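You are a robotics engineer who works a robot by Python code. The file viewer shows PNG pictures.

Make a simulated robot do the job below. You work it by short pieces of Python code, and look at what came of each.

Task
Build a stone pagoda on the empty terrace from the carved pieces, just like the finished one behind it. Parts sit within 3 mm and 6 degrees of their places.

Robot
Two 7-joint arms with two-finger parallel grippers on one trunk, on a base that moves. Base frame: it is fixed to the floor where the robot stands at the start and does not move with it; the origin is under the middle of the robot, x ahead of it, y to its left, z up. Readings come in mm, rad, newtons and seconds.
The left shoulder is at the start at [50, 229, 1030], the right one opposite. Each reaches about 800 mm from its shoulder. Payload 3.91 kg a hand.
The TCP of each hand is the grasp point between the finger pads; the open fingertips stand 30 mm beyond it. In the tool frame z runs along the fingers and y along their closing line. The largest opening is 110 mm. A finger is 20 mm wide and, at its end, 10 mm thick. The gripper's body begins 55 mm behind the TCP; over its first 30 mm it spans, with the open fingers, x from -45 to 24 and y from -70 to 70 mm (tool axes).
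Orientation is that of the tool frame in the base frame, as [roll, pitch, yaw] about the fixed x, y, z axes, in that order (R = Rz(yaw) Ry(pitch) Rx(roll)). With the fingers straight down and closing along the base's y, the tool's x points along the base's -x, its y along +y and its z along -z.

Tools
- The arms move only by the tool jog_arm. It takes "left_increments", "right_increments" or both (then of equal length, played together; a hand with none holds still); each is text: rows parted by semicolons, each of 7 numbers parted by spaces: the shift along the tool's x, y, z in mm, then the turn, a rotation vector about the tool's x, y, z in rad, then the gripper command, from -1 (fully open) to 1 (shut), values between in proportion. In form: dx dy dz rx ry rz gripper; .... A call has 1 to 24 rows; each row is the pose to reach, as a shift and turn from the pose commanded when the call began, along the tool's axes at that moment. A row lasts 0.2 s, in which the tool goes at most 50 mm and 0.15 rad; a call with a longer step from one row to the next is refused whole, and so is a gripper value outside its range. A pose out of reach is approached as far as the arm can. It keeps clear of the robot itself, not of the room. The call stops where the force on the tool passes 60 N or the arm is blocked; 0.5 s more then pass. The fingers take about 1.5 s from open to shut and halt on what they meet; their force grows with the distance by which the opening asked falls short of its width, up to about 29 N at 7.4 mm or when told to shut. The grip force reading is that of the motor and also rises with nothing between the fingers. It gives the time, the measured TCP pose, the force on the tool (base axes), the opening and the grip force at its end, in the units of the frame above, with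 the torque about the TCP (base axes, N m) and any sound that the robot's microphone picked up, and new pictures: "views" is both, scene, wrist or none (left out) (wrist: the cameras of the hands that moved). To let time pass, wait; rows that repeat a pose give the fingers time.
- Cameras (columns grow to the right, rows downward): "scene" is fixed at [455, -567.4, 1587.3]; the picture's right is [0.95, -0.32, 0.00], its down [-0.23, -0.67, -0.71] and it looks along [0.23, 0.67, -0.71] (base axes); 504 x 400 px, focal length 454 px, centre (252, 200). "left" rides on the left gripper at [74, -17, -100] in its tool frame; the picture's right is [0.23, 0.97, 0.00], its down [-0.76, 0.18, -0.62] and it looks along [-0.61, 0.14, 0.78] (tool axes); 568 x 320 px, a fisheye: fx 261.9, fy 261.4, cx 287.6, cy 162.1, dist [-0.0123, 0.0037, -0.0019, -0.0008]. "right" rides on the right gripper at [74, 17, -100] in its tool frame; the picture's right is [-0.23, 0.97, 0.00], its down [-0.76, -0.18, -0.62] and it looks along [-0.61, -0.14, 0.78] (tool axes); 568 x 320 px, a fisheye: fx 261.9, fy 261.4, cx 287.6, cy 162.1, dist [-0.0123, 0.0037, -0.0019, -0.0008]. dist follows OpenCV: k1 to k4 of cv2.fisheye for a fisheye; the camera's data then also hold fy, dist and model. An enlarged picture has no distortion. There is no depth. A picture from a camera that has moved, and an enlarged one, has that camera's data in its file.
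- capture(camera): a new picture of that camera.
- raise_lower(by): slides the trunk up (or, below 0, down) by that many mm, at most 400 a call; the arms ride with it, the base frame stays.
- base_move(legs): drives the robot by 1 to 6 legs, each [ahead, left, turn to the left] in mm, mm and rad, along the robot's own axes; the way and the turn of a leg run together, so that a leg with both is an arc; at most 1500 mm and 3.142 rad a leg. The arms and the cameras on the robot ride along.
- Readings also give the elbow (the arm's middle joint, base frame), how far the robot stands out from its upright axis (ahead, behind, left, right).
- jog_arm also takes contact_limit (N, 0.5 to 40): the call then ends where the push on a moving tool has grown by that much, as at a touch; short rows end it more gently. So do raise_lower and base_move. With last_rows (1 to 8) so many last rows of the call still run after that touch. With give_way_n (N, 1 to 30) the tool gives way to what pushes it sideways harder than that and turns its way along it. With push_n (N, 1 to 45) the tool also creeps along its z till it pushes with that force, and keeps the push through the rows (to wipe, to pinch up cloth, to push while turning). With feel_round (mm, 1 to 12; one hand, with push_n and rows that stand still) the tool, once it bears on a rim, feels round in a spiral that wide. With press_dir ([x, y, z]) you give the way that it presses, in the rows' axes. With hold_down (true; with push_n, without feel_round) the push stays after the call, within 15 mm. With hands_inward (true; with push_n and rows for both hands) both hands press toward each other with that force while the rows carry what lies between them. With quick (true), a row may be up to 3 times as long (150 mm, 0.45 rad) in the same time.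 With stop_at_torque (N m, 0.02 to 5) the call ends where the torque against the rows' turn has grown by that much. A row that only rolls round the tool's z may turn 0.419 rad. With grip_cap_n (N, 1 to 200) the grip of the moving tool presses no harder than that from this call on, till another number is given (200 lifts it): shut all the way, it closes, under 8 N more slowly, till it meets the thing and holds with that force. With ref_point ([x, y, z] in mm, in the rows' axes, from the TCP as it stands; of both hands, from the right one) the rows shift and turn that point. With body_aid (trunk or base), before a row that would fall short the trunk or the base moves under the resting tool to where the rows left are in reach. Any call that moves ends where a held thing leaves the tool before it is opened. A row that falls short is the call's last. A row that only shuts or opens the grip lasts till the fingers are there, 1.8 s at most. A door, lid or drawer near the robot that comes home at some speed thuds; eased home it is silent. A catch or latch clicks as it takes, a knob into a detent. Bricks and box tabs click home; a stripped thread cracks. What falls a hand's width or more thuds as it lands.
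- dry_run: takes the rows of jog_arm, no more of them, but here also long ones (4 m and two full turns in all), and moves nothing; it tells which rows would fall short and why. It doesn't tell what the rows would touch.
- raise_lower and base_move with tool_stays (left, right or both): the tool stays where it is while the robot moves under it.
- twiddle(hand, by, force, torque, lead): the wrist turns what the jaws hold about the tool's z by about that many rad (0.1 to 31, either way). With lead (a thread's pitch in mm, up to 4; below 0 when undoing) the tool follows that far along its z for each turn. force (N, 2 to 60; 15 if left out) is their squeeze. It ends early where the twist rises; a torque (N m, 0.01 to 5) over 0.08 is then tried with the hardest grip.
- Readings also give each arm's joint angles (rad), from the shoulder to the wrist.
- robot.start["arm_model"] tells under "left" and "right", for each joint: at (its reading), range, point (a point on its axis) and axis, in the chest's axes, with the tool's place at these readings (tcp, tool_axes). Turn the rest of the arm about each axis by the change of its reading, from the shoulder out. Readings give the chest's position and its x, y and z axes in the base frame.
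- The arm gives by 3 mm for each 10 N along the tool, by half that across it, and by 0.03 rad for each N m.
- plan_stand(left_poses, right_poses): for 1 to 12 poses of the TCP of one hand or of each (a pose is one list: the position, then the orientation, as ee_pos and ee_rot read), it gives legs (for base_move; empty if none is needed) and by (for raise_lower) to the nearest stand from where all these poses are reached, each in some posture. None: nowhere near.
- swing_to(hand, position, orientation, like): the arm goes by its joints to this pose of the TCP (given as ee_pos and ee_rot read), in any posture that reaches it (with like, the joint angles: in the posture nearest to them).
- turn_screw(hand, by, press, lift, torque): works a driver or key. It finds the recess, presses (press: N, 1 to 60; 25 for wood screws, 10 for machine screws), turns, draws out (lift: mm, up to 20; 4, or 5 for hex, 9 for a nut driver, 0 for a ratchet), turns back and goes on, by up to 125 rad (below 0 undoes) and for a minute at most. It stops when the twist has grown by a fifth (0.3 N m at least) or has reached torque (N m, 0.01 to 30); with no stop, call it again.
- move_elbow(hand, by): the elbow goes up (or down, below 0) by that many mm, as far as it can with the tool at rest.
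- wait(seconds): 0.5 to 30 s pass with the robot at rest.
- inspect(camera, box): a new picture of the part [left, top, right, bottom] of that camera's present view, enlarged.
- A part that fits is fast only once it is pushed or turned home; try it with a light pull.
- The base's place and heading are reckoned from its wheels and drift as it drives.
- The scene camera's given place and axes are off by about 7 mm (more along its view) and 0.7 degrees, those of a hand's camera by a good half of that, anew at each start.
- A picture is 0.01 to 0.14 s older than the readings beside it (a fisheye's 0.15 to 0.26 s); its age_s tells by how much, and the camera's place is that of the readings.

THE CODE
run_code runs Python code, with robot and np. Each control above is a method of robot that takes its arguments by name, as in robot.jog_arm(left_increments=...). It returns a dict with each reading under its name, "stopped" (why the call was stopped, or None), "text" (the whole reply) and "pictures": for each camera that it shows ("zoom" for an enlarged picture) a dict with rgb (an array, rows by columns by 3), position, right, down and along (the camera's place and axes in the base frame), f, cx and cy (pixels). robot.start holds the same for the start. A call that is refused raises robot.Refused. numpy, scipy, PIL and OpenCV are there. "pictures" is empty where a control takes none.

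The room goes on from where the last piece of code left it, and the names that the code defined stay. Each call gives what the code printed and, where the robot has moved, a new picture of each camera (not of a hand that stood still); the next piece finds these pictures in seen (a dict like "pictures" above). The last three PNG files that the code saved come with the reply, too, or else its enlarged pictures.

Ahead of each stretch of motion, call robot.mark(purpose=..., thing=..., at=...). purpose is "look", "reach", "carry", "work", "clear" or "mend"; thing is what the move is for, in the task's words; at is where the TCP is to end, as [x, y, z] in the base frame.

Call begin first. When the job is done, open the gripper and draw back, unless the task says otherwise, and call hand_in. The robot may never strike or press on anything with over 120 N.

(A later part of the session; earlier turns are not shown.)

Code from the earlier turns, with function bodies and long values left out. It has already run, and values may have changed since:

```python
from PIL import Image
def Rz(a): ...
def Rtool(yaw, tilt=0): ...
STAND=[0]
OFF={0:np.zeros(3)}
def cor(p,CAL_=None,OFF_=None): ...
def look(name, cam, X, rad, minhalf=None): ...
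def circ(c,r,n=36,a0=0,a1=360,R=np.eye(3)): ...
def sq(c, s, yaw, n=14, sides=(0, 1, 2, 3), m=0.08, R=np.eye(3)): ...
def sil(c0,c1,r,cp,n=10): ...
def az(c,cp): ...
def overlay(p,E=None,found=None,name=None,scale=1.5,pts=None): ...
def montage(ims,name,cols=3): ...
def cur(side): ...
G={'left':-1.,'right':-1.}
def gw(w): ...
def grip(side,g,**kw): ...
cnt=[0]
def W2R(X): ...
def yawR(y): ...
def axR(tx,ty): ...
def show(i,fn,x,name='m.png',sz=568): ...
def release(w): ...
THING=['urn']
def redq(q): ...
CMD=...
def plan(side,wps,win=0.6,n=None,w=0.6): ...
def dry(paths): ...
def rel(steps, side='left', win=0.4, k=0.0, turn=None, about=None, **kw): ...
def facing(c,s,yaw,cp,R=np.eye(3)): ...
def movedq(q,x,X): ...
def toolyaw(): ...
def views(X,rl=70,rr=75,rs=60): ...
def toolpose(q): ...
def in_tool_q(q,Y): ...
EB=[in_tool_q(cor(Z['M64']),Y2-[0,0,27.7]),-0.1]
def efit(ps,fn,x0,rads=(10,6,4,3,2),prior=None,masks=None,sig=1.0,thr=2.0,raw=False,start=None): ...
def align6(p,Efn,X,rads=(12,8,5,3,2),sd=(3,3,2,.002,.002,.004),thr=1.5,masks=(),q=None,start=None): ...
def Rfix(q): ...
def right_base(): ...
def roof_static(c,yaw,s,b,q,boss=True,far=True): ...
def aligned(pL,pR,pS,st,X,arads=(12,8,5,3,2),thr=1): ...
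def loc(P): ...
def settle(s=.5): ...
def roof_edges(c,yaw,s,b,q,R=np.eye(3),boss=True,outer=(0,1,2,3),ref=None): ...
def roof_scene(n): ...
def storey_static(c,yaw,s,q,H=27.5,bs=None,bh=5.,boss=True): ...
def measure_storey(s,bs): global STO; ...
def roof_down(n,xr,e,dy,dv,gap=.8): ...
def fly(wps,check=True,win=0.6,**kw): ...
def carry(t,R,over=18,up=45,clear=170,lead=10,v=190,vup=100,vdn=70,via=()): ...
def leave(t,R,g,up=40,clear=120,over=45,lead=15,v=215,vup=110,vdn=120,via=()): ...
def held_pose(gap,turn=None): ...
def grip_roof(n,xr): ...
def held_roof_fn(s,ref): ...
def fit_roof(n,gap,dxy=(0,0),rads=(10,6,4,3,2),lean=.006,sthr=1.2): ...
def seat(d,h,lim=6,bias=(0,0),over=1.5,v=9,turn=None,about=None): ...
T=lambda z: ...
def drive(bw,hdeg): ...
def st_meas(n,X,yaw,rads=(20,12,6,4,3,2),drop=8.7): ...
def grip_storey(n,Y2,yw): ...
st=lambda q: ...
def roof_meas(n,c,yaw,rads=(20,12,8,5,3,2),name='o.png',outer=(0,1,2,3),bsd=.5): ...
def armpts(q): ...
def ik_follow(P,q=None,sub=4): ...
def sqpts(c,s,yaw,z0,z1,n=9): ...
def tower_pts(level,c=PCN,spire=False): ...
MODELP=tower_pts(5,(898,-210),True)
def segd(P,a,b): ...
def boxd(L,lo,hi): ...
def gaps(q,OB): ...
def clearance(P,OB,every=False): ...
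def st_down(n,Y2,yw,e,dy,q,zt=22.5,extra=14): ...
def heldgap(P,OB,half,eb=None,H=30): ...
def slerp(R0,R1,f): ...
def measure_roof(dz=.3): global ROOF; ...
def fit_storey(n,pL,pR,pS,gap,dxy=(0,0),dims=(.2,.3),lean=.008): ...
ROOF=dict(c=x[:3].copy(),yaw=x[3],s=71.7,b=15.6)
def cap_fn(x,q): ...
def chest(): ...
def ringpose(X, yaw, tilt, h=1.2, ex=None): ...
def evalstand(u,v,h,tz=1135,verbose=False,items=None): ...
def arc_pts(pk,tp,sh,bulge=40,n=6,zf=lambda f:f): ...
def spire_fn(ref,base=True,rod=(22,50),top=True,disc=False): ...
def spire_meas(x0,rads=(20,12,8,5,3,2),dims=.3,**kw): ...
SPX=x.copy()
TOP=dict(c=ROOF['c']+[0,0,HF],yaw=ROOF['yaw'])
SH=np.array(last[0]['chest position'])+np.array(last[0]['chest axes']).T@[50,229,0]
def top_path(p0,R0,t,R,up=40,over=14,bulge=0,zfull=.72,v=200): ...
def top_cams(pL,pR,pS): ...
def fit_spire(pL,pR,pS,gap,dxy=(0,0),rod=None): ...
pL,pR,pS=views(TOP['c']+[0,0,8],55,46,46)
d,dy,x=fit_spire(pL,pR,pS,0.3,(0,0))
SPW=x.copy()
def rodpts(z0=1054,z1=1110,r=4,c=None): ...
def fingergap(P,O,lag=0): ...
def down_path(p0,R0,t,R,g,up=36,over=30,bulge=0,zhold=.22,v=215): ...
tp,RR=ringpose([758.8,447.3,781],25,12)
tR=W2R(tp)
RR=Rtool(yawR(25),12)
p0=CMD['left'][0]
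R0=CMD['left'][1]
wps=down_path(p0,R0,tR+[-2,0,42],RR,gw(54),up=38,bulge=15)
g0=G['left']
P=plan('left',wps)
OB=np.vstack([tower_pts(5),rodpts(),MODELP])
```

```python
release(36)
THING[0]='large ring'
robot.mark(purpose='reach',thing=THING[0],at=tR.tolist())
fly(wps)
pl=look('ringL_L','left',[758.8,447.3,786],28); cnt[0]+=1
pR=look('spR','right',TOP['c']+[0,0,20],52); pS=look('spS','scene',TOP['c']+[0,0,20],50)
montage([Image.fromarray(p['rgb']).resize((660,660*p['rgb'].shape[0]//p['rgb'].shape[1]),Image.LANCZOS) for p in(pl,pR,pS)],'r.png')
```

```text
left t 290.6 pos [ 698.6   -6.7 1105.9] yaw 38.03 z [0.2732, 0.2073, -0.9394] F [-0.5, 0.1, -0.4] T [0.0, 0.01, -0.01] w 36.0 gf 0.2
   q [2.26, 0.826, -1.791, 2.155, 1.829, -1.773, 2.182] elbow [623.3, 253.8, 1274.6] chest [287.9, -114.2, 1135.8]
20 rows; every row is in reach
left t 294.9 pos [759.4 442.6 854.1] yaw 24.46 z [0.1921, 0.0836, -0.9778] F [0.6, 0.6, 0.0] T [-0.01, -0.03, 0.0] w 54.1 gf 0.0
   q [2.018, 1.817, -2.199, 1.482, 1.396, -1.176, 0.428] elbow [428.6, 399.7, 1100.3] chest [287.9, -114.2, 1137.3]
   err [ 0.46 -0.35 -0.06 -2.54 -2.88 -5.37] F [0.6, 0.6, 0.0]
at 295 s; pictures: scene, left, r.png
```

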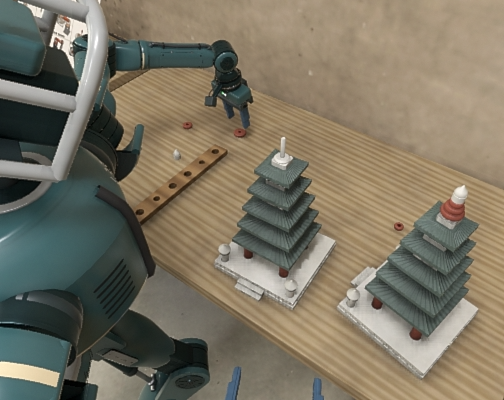

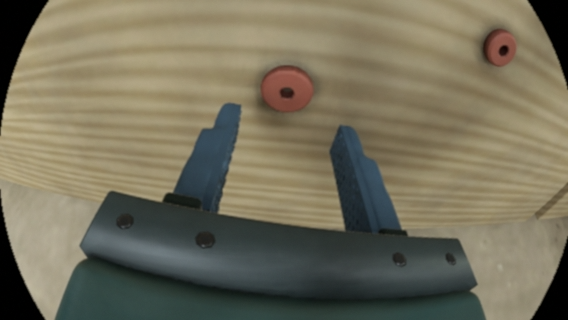

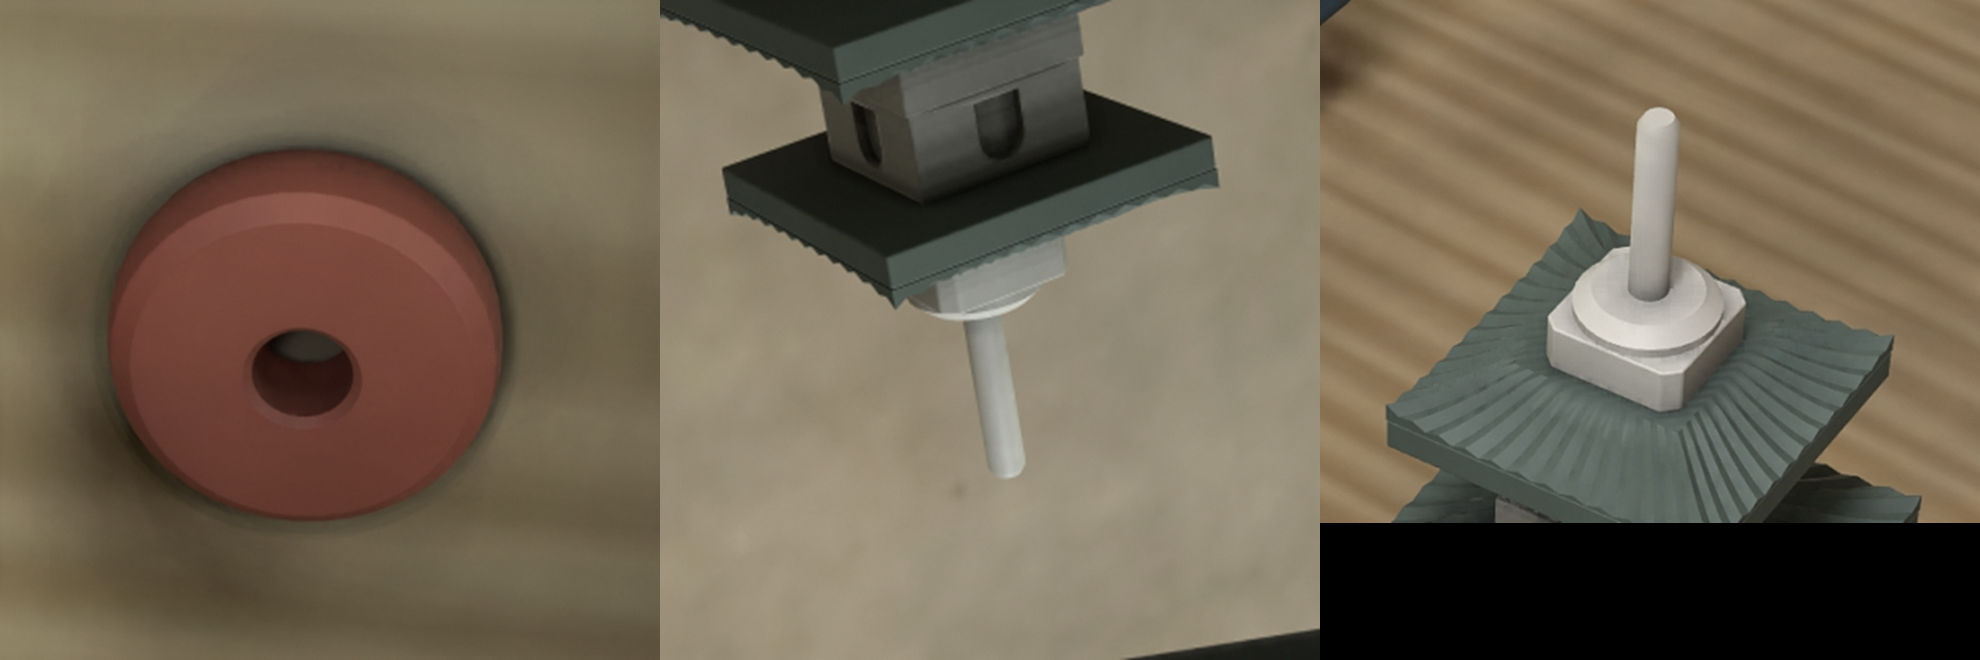

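```python
RH=10.; RCH=1.5
def ring_fn(ref,hole=True,band=True,skip=None):
    # x: bottom centre, outer dia, hole dia, chamfer, lean x, lean y
    ref=np.array(ref,float)
    def fn(x,q):
        R=axR(x[6],x[7]); cp=q['position']; r=x[3]/2; ch=x[5]; prof=[(r-ch,0),(r,ch),(r,RH-ch),(r-ch,RH)]; E=[]
        v=cp-(ref[:3]+[0,0,5]); up=v[2]>0
        for a in np.arange(0,360,7.5):
            e=np.array([np.cos(np.radians(a)),np.sin(np.radians(a)),0]); w=cp-(ref[:3]+[0,0,5]+e*ref[3]/2); w/=np.linalg.norm(w); z=np.array([0,0,1.])
            if skip is not None and skip(a,q): continue
            f=[n@w>0 for n in(-z,e-z,e,e+z,z)]; k=[j for j in range(4) if f[j]!=f[j+1]][0]; t=np.array([-e[1],e[0],0])
            if abs(e@w)>.12: E.append(np.r_[x[:3]+R@(e*prof[k][0]+z*prof[k][1]),R@t])
            else: E.append(np.r_[x[:3]+R@(e*r+z*5),R@z])
            if band and e@w>.35: j=2 if up else 1; E.append(np.r_[x[:3]+R@(e*prof[j][0]+z*prof[j][1]),R@t])
        E=np.array(E)
        if hole: E=np.vstack([E,circ(x[:3]+R[:,2]*(RH-.7 if up else .7),x[4]/2,24,R=R)])
        return E
    return fn
x0=np.array([758.8,447.3,781,33.5,9,1.5,0,0]); fn=ring_fn(x0)
ps=look('ringL_S','scene',[758.8,447.3,786],28); ims=[]
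for p in(pl,ps):
    q=cor(p); x,i=efit([q],fn,x0,rads=(25,15,8,5,3,2),prior=[5,5,.01,2,1,.3,1e-4,1e-4],raw=True,thr=1); print(x,i['med'],i['n']); ims.append(i['ims'][0])
montage(ims,'o.png')
def rod_fn(z=(20,50),top=True,base=True,ref=None):
    f0=spire_fn(SPW,base=base,rod=z,top=False)
    def fn(x,q):
        R=axR(x[9],x[10]); ax=R[:,2]; cp=q['position']; E=f0(x,q) if q['cam']!='right' else sil(x[:3]+ax*max(z[0],22),x[:3]+ax*z[1],x[6]/2,cp,12)
        if top:
            a=az(SPW[:3],cp)
            E=np.vstack([E,circ(x[:3]+ax*x[7],x[8]/2,6,a-50,a+50,R=R) if q['cam']=='right' else circ(x[:3]+ax*x[7],x[8]/2,10,a+110,a+250,R=R)])
        return E
    return fn
qR,qS=top_cams(None,pR,pS); fn=rod_fn(); x0=SPW.copy(); x0[9:]=0
x,i=efit([qR,qS],fn,x0,rads=(10,6,4,3,2),prior=[2,2,.3,2,.3,.3,.2,1,.3,.006,.006],raw=True,thr=1.2); print(x[:3]-TOP['c'],x,i['med'],i['n']); show(i,fn,x,sz=760); SPW=x.copy()
```

```text
[759.9  445.45 781.    34.48   9.07   1.43  -0.    -0.  ] 0.17 [77]
[758.92 447.29 781.    34.66   9.24   1.12  -0.     0.  ] 0.44 [80]
  align6 right [ 0.34 -0.18  1.51] [0.02 0.03 0.01] med 0.21 169 / 172
  align6 right [-0.11 -0.05  0.15] [-0. -0.  0.] med 0.33 64 / 64
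[-0.43 -0.98 -0.24] [ 700.43    1.09 1053.73   38.53   29.7     9.09    8.07   55.01    5.55    0.01    0.  ] 0.36 [30, 89]
at 295 s; pictures: o.png, m.png
```

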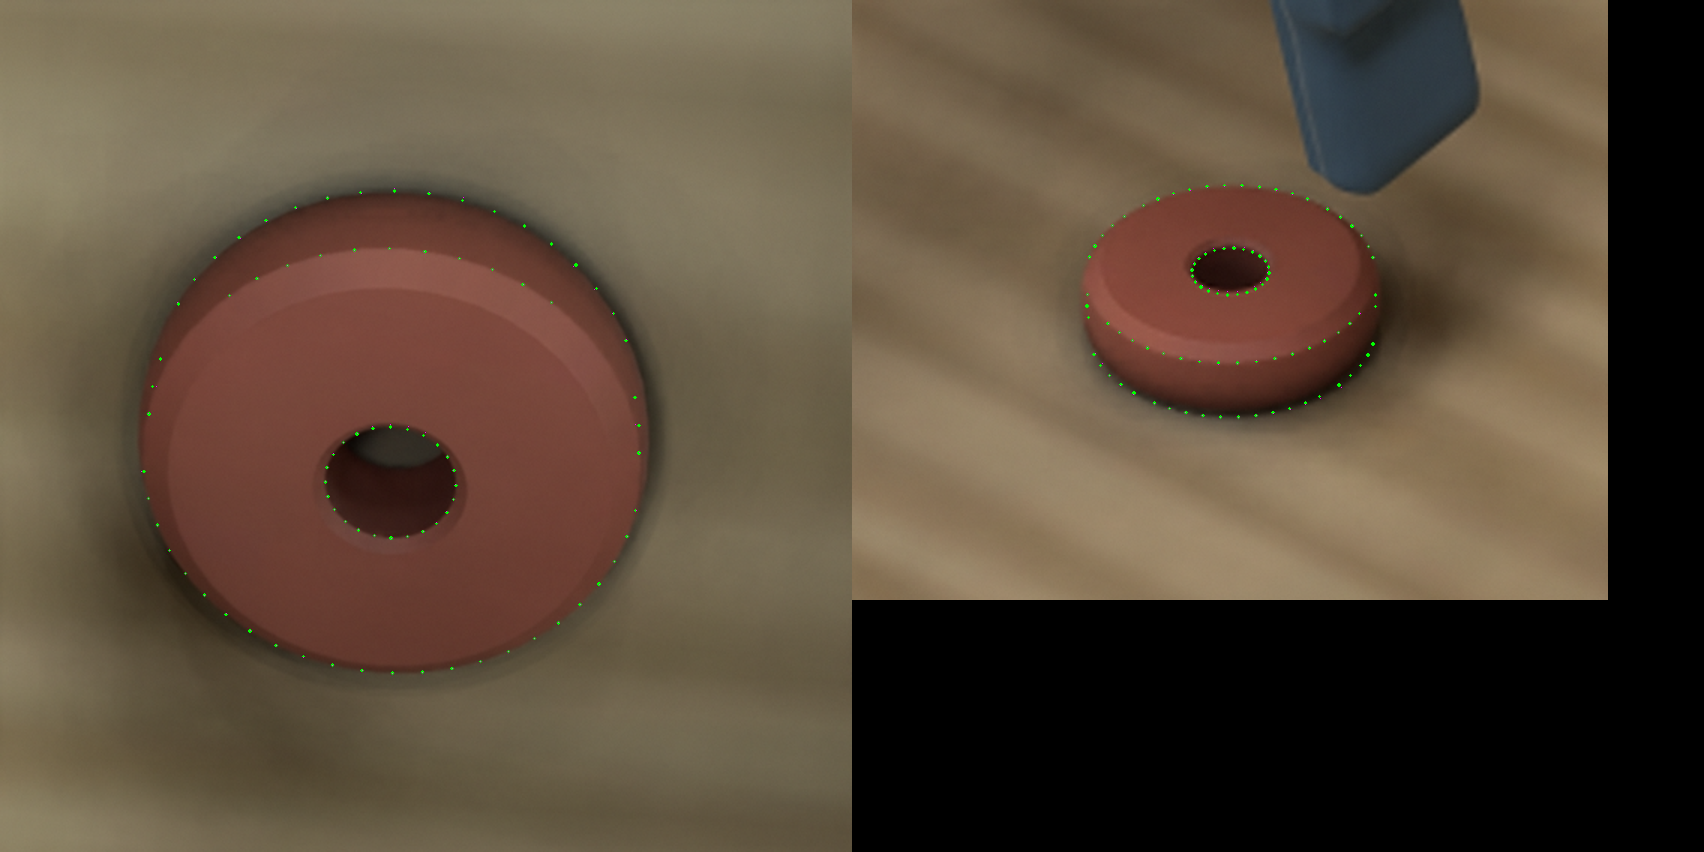

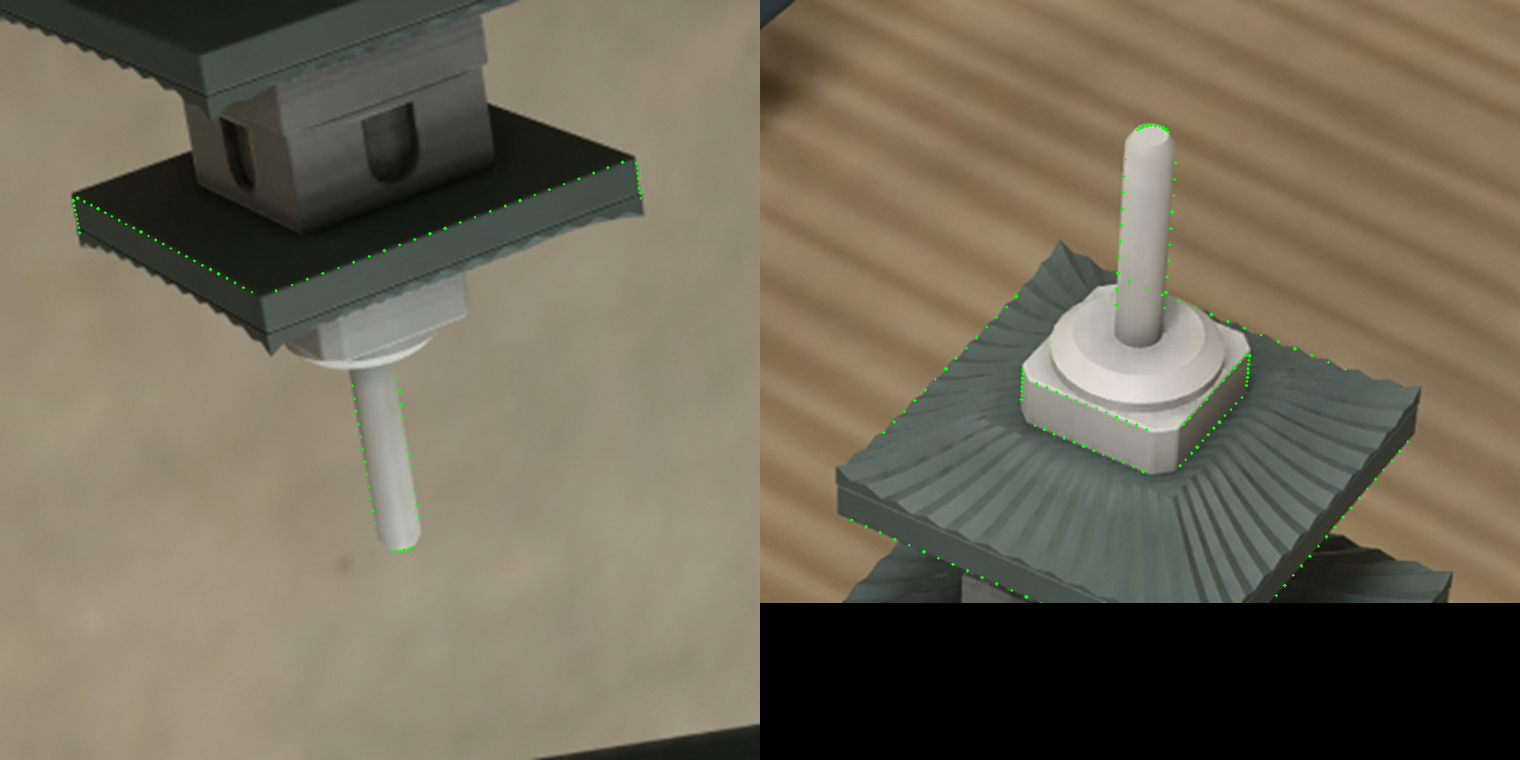

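```python
def ring_fn(ref,hole=True,band=True,skip=None,step=7.5):
    # x: bottom centre(3), outer dia, hole dia, chamfer height, lean x, lean y, bulge, flat inset
    ref=np.array(ref,float); cache={}
    def layout(q):
        cp=q['position']; key=q['cam']
        if key in cache: return cache[key]
        r=ref[3]/2; ch,b,fi=ref[5],ref[8],ref[9]; prof=np.array([(0,0),(r-fi,0),(r-b,ch),(r,5),(r-b,RH-ch),(r-fi,RH),(0,RH)]); out=[]; up=cp[2]>ref[2]+5; z=np.array([0,0,1.])
        N=[np.array([prof[j+1,1]-prof[j,1],-(prof[j+1,0]-prof[j,0])]) for j in range(6)]
        for a in np.arange(0,360,step):
            if skip is not None and skip(a,q): continue
            e=np.array([np.cos(np.radians(a)),np.sin(np.radians(a)),0]); w=cp-(ref[:3]+[0,0,5]+e*r); w/=np.linalg.norm(w); t=np.array([-e[1],e[0],0])
            f=[(n[0]*e+n[1]*z)@w>0 for n in N]; k=[j for j in range(5) if f[j]!=f[j+1]][0]
            out.append((e,t,k))
            if band and e@w>.35: out+=[(e,t,3 if up else 1),(e,t,4 if up else 0)]
        cache[key]=(np.array([o[0] for o in out]),np.array([o[1] for o in out]),np.array([o[2] for o in out]),up); return cache[key]
    def fn(x,q):
        e,t,k,up=layout(q); R=axR(x[6],x[7]); r=x[3]/2; ch,b,fi=x[5],x[8],x[9]; prof=np.array([(r-fi,0),(r-b,ch),(r,5),(r-b,RH-ch),(r-fi,RH)])
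        E=np.hstack([x[:3]+(e*prof[k,:1]+np.array([0,0,1.])*prof[k,1:])@R.T,t@R.T])
        if hole: E=np.vstack([E,circ(x[:3]+R[:,2]*(RH-.7 if up else .7),x[4]/2,24,R=R)])
        return E
    return fn
x0=np.array([759.9,445.45,781,35.6,9.07,1.45,0,0,.6,2.4]); fn=ring_fn(x0); ims=[]
for p,c in((pl,[759.9,445.45]),(ps,[758.9,447.3])):
    q=cor(p); x0[:2]=c; x,i=efit([q],fn,x0,rads=(6,5,3,2),prior=[5,5,.01,2,1,.3,1e-4,1e-4,.3,.5],raw=True,thr=1); print(x,i['med'],i['n']); ims.append(i['ims'][0])
montage(ims,'o.png')
```

```text
[759.91 445.45 781.    35.78   9.07   1.43  -0.    -0.     0.65   2.57] 0.16 [88]
[759.06 447.83 781.    35.83   9.02   1.51  -0.     0.     0.56   2.48] 0.21 [96]
at 295 s; pictures: o.png
```

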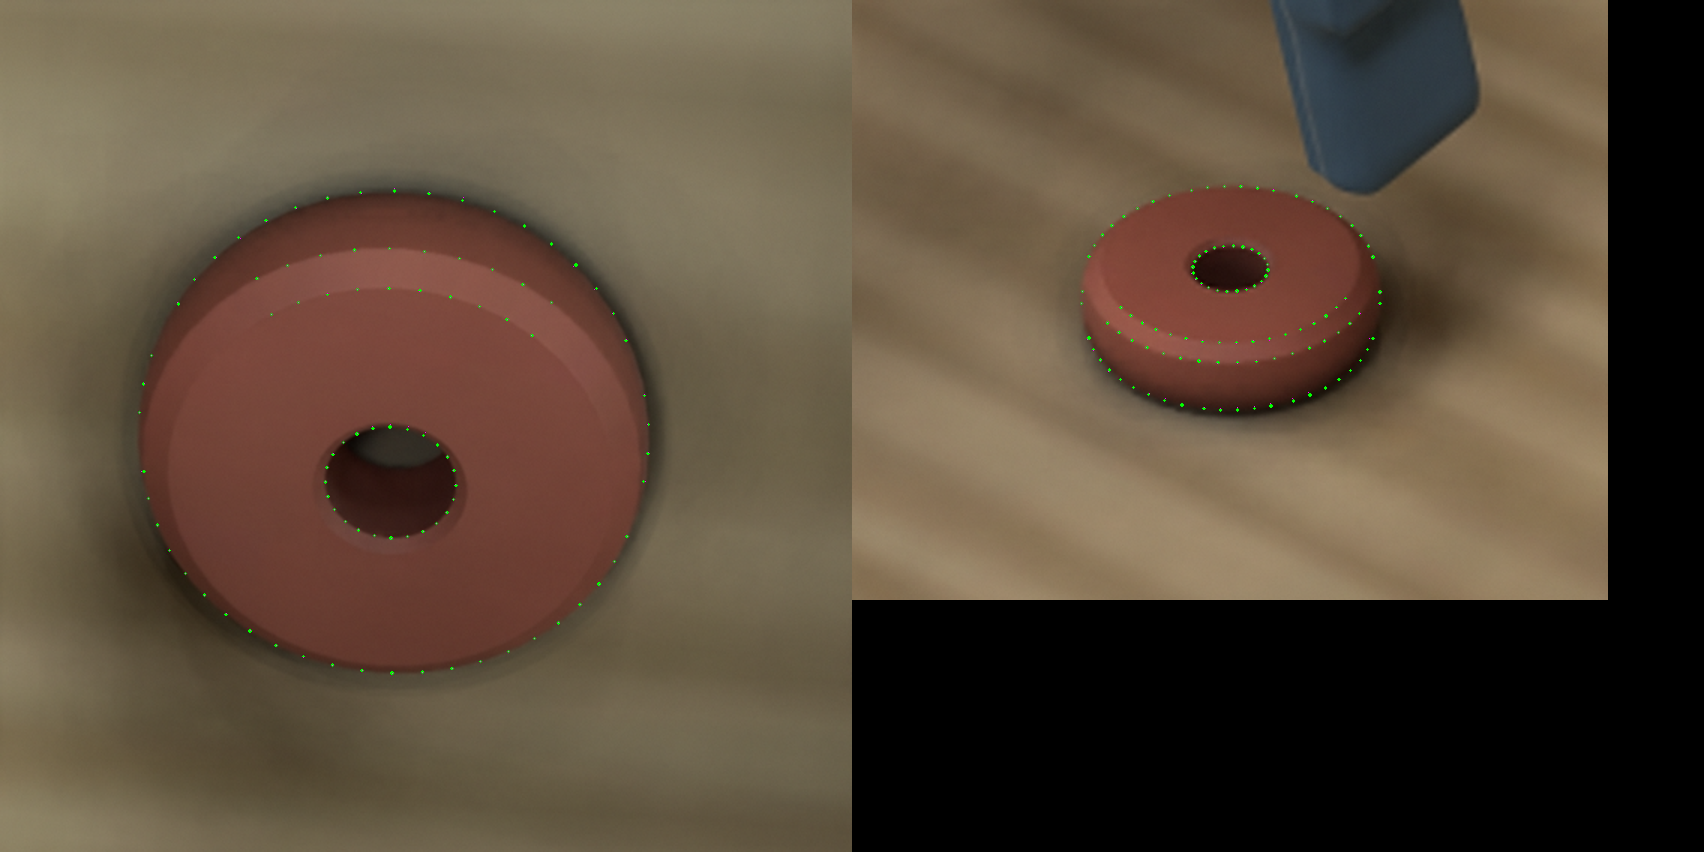

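```python
RD={'ringL':35.8,'ringM':29.,'ringS':22.}
def ringx(c,n): return np.array([*c,RD[n],9.05,1.45,0,0,.62,2.55])
def ring_meas(n,c,rads=(20,12,8,5,3,2),skip=None,dsd=.01,zsd=4,lean=1e-4):
    cnt[0]+=1; p=look('M%d'%cnt[0],'left',np.array(c)+[0,0,5],max(RD[n]*.8,22)); x0=ringx(c,n); fn=ring_fn(x0,skip=skip); q=cor(p)
    x=x0
    if max(rads)>8: x,i=efit([redq(q)],ring_fn(x0,band=False,hole=False,skip=skip),x0,rads=[r*1.6 for r in rads[:3]]+[6,4],prior=[5,5,1,.01,.01,.01,1e-4,1e-4,.01,.01],raw=True,thr=1)
    x,i=efit([q],fn,x0,start=x,rads=[r for r in rads if r<=8],prior=[5,5,zsd,dsd,.1,.05,lean,lean,.05,.1],raw=True,thr=1); i['ims'][0].save('o.png')
    tp,R=toolpose(q); corner=tp+R@[10,0,28.5]
    print('ring',x,i['med'],i['n'],'middle in tool',in_tool_q(q,x[:3]+[0,0,5]),'corner above table %.1f'%(corner[2]-x[2])); return x,q
def ring_down(n,x,q,h=.9,ex=2.5,w=None,bias=(0,0,0)):
    tp,R=toolpose(q); st=-R[2,0]; tip=x[:3]+[0,0,h+(10-ex)*st]; d=tip-R[:,2]*28.5-R[:,0]*ex-R[:,1]*.1-tp+bias; print('d',d)
    g=gw(w or RD[n]+14)
    rel([(d*[1,1,.5],g,45),(d+[0,0,8],None,45),(d,None,20)],quiet=True,contact_limit=4); settle()
    return ring_meas(n,x[:3],rads=(12,10,8,5,3,2))
m=ring_meas('ringL',[759.9,445.45,781])
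m=ring_down('ringL',*m)
```

```text
ring [759.91 445.51 781.05  35.8    9.06   1.45  -0.    -0.     0.63   2.55] 0.18 [89] middle in tool [ 7.76 -2.07 67.14] corner above table 42.3
d [  3.64  -0.83 -41.4 ]
   err [-0.78  0.69  0.65 -2.96 -1.97 -5.37] F [-0.4, -0.2, -0.1]
   moved [  2.4   0.3 -40.9] asked [  3.64  -0.84 -41.4 ]
ring [761.05 446.53 780.69  35.8    9.09   1.45   0.    -0.     0.63   2.57] 0.2 [96] middle in tool [ 2.28  0.74 27.24] corner above table 2.2
at 298 s; pictures: scene, left, o.png
```

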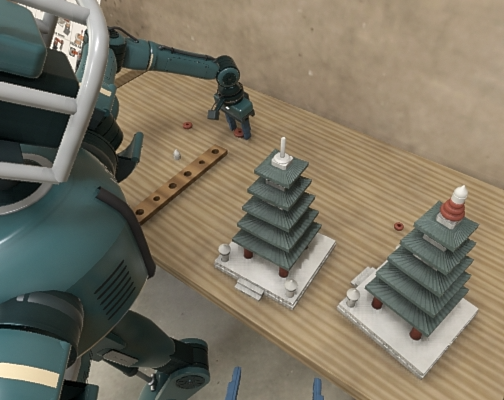

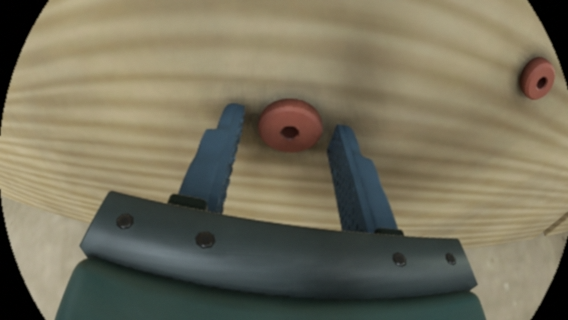

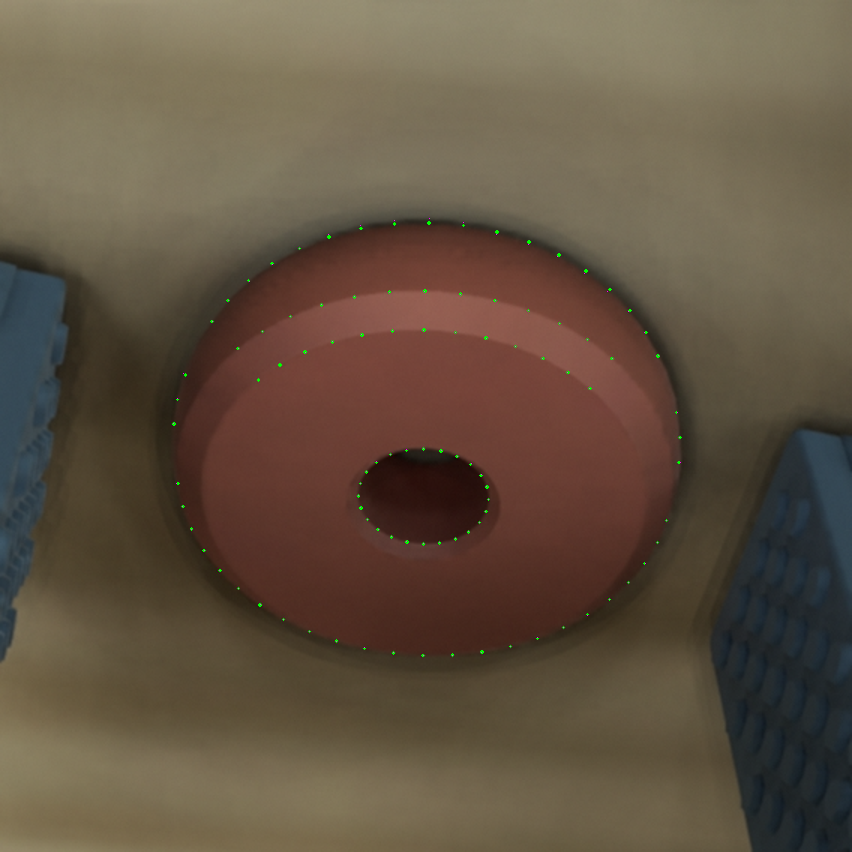

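```python
rel([([0,.4,-1.7],gw(43),6)],quiet=True,contact_limit=4)
r=grip('left',1.); settle()
sk=lambda a,q: abs((a-toolyaw()+90)%180-90)>58
m=ring_meas('ringL',m[0][:3],rads=(12,10,8,5,3,2),skip=sk)
```

```text
err [ 1.72  0.59  0.25 -0.77 -2.07 -4.95] F [0.3, 1.2, 1.5]
   moved [ 2.5  0.3 -2.2] asked [ 0.   0.4 -1.7]
left t 301.0 pos [762.  442.8 812.1] yaw 24.43 z [0.1918, 0.0865, -0.9776] F [0.7, 1.0, 3.1] T [-0.04, 0.01, 0.0] w 35.2 gf 28.9
   q [1.775, 1.719, -2.19, 1.422, 1.503, -0.958, 0.45] elbow [454.6, 397.6, 1116.3] chest [287.2, -114.9, 1135.7]
ring [759.44 446.24 781.11  35.8    9.1    1.45  -0.     0.     0.62   2.55] 0.21 [80] middle in tool [ 1.79  0.05 25.7 ] corner above table 0.5
at 302 s; pictures: scene, left, o.png
```

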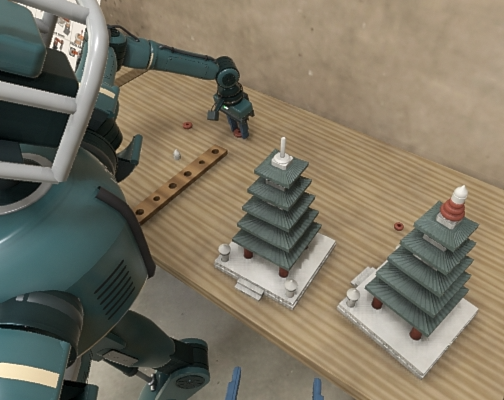

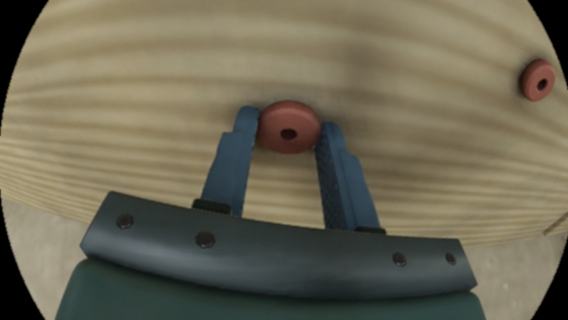

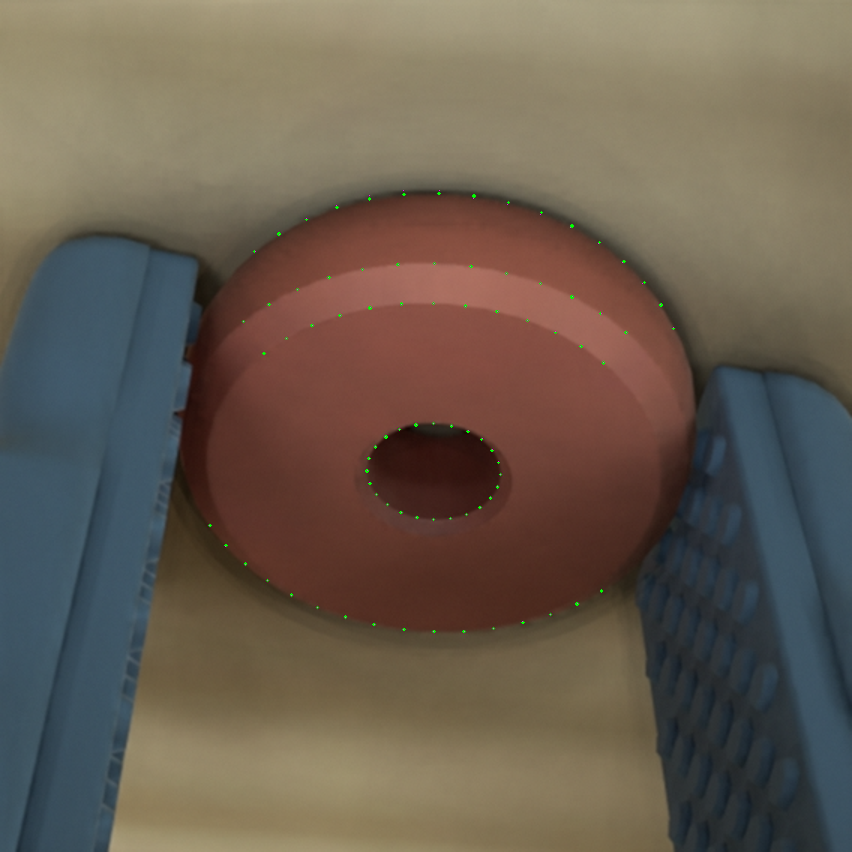

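```python
x,q=m; EB[:]=[in_tool_q(q,x[:3]),0]; print(EB)
RT=SPW[:3]+[0,0,SPW[7]]; print('rod top',RT)
def ring_hover(gap,turn=0):
    Q=Rz(turn); return W2R(RT+[0,0,gap])-Q@cur('left')[1]@EB[0],Q@CMD['left'][1]
t,R=ring_hover(11,0); t=t+[0,-1,0]; p0=CMD['left'][0]; R0=CMD['left'][1]
wps=top_path(p0,R0,t,R,over=14,bulge=15); P=plan('left',wps); OB=np.vstack([tower_pts(5),rodpts(),MODELP]); clearance(P,OB); print(heldgap(P,OB,28,H=10))
robot.mark(purpose='carry',thing=THING[0],at=(t-[0,0,50]).tolist())
fly(wps)
pL,pR,pS=views(RT+[0,0,0],36,36,38)
montage([Image.fromarray(p['rgb']).resize((660,660*p['rgb'].shape[0]//p['rgb'].shape[1]),Image.LANCZOS) for p in(pL,pR,pS)],'r.png')
```

```text
[array([ 2.84,  0.05, 30.59]), 0]
rod top [ 700.43    1.09 1108.75]
least gaps upper/fore/wrist/body/cam/fingers [218. 173.  80.  94.  81.  39.] rows [21 21 21 21 13 21] end elbow [ 621.  267. 1260.] q [ 2.2   0.89 -1.6   2.04  1.94 -1.86  1.86] short 0.0
[279. 279. 277. 267. 250. 233. 221. 213. 207. 190. 170. 151. 133. 112. 100.  90.  59.  30.  21.  16.  11.  10.]
22 rows; every row is in reach
left t 306.4 pos [ 698.6   -2.9 1150. ] yaw 24.39 z [0.1896, 0.0866, -0.978] F [0.0, 0.6, 0.0] T [0.0, 0.02, 0.01] w 35.2 gf 29.8
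   q [2.25, 0.885, -1.644, 2.042, 1.958, -1.836, 1.848] elbow [616.8, 267.4, 1265.5] chest [286.8, -114.1, 1134.4]
   err [-2.43  1.   -0.25  0.76 -0.27 -6.5 ] F [0.0, 0.6, 0.0]
at 307 s; pictures: scene, left, r.png
```

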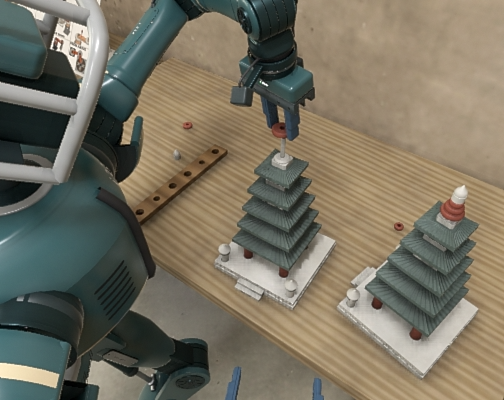

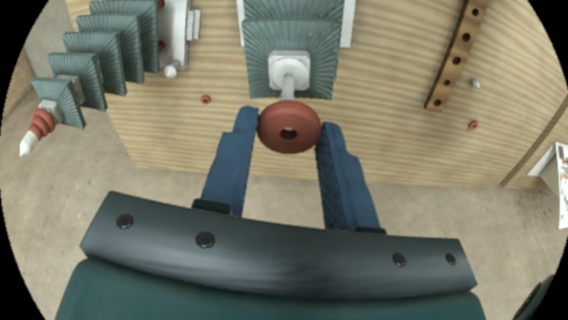

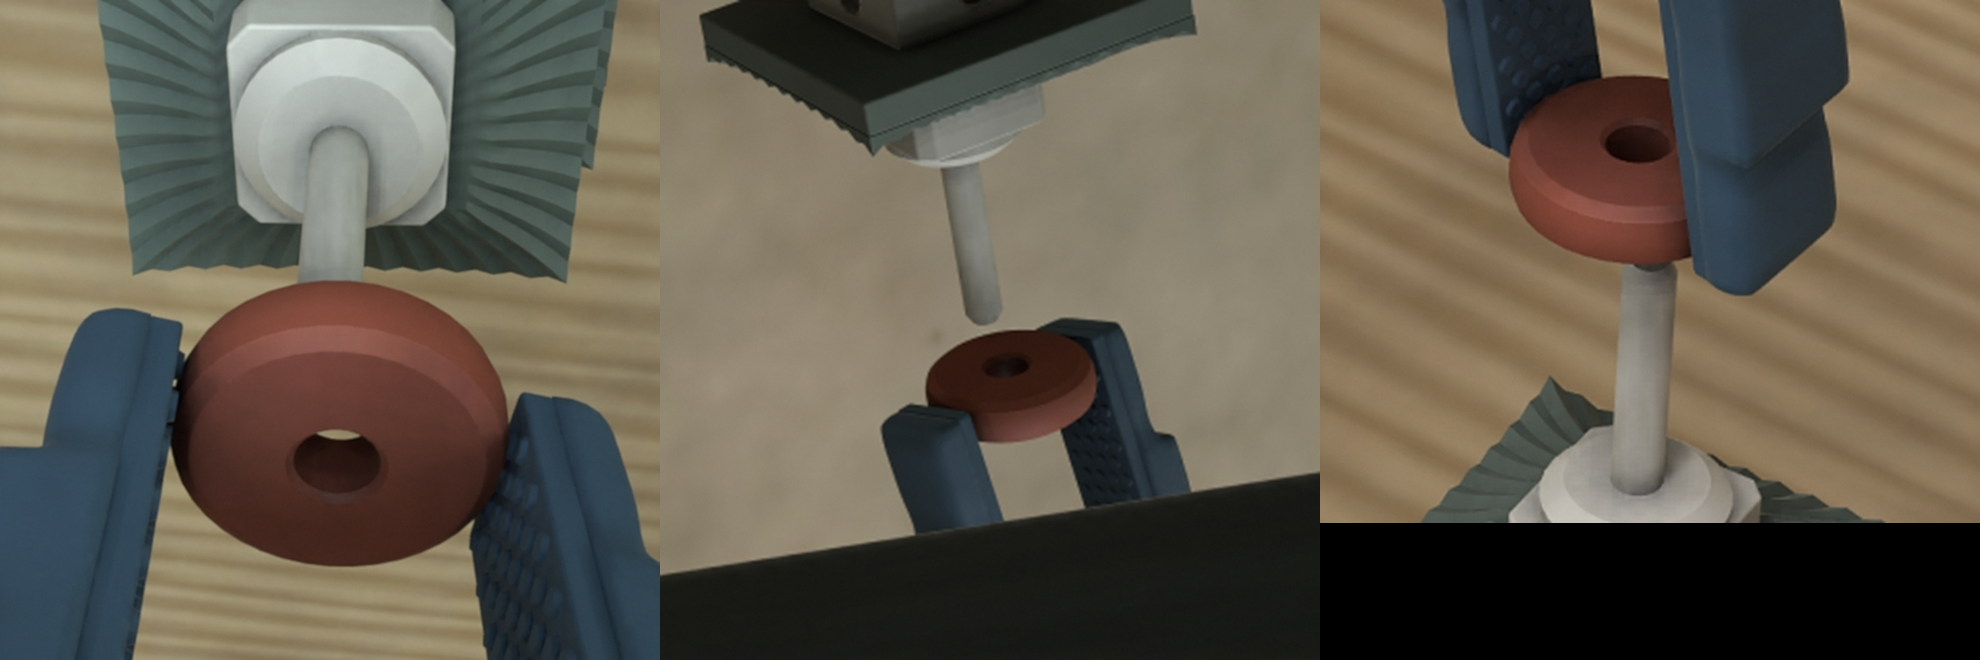

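```python
def rod_static(z=(22,50),top=True,base=True):
    def st(q):
        c=SPW[:3]; cp=q['position']; a=az(c,cp); E=[sil(c+[0,0,z[0]],c+[0,0,z[1]],SPW[6]/2,cp,12)]
        if q['cam']=='right':
            E.append(roof_static(ROOF['c'],ROOF['yaw'],ROOF['s'],ROOF['b'],q,boss=False))
            if top: E.append(circ(c+[0,0,SPW[7]],SPW[8]/2,6,a-50,a+50))
        if q['cam']=='left':
            E.append(sq(ROOF['c'],ROOF['s'],ROOF['yaw'],20,facing(ROOF['c'],ROOF['s']+6,ROOF['yaw'],cp),m=.1))
            if base: f=facing(c,35,SPW[3],cp); E+=[sq(c,SPW[4],SPW[3],10,f,m=.15),sq(c+[0,0,SPW[5]],SPW[4],SPW[3],10,[k for k in(0,2) if k not in f],m=.15)]
        return np.vstack(E)
    return st
def fit_ring(n,gap,dxy=(0,0),z0=22,top=True,zl=38,base=True,rads=(16,10,6,4,3,2)):
    X=RT+[0,0,gap*.6]; cnt[0]+=1; k=cnt[0]
    pL=look('L%d'%k,'left',X+[0,0,-16],52); pR=look('R%d'%k,'right',X+[0,0,-14],42); pS=look('S%d'%k,'scene',X,36); ty=toolyaw()
    zt=min(50,55+gap-4)
    qB=right_base(); qR=align6(pR,rod_static((z0,max(z0+2,zt)),top and gap>6),RT,rads=(5,3,2),sd=(.5,.5,.4,2e-4,2e-4,2e-4),thr=1,q=movedq(cor(pR),qB['x6'],qB['X6']))
    qS=align6(pS,rod_static((z0,max(z0+2,zt-8))),RT,rads=(4,3,2),sd=(.2,.2,.01,1e-5,1e-5,1e-5),thr=1)
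    def skp(a,q):
        if q['cam']=='left': return abs((a-ty+90)%180-90)>58
        return abs((a-(ty-90)+180)%360-180)<(48 if q['cam']=='right' else 45) or (q['cam']=='scene' and abs((a-(ty-20)+180)%360-180)<50)
    x0=ringx(RT+[*dxy,gap],n); fn=ring_fn(x0,skip=skp); pr=[5,5,5,.01,.1,.05,.02,.02,.05,.1]
    y,ii=efit([redq(qR),redq(qS)],ring_fn(x0,skip=skp,hole=False,band=False),x0,rads=(40,25,16,10,6),prior=[5,5,5,.01,.01,.01,1e-3,1e-3,.01,.01],raw=True,thr=1.5)
    x,i=efit([qR,qS],fn,x0,start=y,rads=(6,4,3,2),prior=pr,raw=True,thr=1)
    d=x[:3]-RT; print('ring-rod top',d,'lean',np.degrees(x[6:8]),i['med'],i['n'])
    q=cor(pL); tp,R=toolpose(q); cb=tp+R@EB[0]; xl=x.copy(); xl[:3]=cb; xl[6:8]=0
    y,ii=efit([q],ring_fn(xl,skip=skp),xl,rads=(6,4,3,2),prior=[2,2,2,.01,.1,.05,.02,.02,.05,.1],raw=True,thr=1); print('  in tool now',in_tool_q(q,y[:3]),'lean',np.degrees(y[6:8]),ii['med'],' by readings',cb-RT)
    q=movedq(q,np.r_[x[:3]-y[:3],0,0,0],y[:3])
    qL=align6(pL,rod_static((z0,max(z0+2,min(zl,zt-12))),base=base),x[:3],rads=(10,6,4,3,2),sd=(2,2,.4,2e-4,2e-4,.004),thr=1,q=q); print('  hand camera',d+qL['x6'][:3])
    ims=[]
    for qq,xx in((qL,np.r_[x[:3]+qL['x6'][:3],y[3:]]),(qR,x),(qS,x)):
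        im=overlay(qq,np.vstack([fn(xx,qq),qq['E0']])); ims.append(im.resize((660,660*im.height//im.width),Image.LANCZOS))
    montage(ims,'m.png'); return d,x,d+qL['x6'][:3]
d,x,dl=fit_ring('ringL',9,(-2,0))
```

```text
align6 right [ 0.35 -0.14  1.5 ] [0.01 0.02 0.02] med 0.21 170 / 172
  align6 right [-0.29 -0.07  0.17] [-0. -0.  0.] med 0.52 93 / 94
  align6 scene [ 0.02 -0.01  0.  ] [-0. -0.  0.] med 0.28 24 / 24
ring-rod top [-2.64  0.92 11.37] lean [-0.11 -0.03] 0.26 [72, 68]
  in tool now [ 2.43  0.14 31.25] lean [-0.13 -0.11] 0.1  by readings [-3.41 -0.5  12.33]
  align6 left [ 0.36 -0.   -0.37] [-0.   -0.    0.15] med 0.45 67 / 74
  hand camera [-2.28  0.92 11.  ]
at 307 s; pictures: m.png
```

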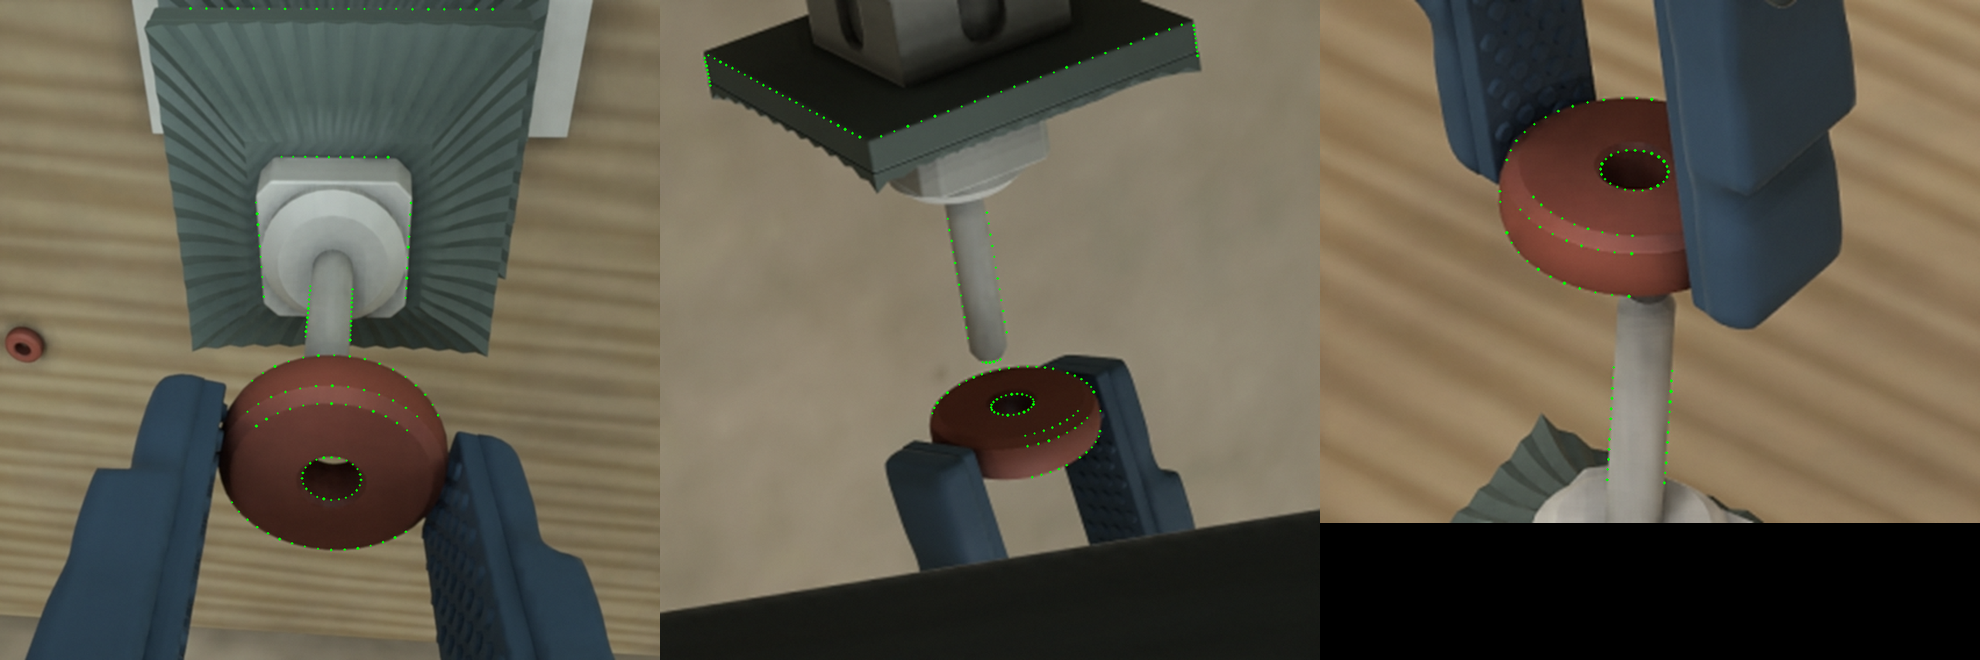

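```python
d=(d+dl)/2
r=rel([([-d[0],-d[1],-3],None,12),([-d[0],-d[1],-(d[2]-1.5)],None,14)],quiet=True,contact_limit=3); settle()
d,x,dl=fit_ring('ringL',1.5,(0,0))
```

```text
err [-2.69  1.13 -1.06 -0.77 -2.07 -4.95] F [0.4, -0.2, -1.0]
   moved [  2.   -1.  -10.6] asked [ 2.46 -0.93 -9.69]
  align6 right [ 0.37 -0.1   1.47] [0.01 0.03 0.01] med 0.21 170 / 172
  align6 right [-0.25  0.03  0.18] [-0. -0.  0.] med 0.41 88 / 88
  align6 scene [-0. -0.  0.] [-0. -0.  0.] med 0.28 24 / 24
ring-rod top [-0.34  0.38  0.63] lean [-0.11 -0.02] 0.27 [67, 68]
  in tool now [ 2.46  0.13 31.2 ] lean [-0.18 -0.08] 0.13  by readings [-0.95 -1.67  1.46]
  align6 left [ 0.37  0.06 -0.43] [ 0.   -0.    0.14] med 0.50 64 / 74
  hand camera [0.04 0.43 0.2 ]
at 309 s; pictures: scene, left, m.png
```

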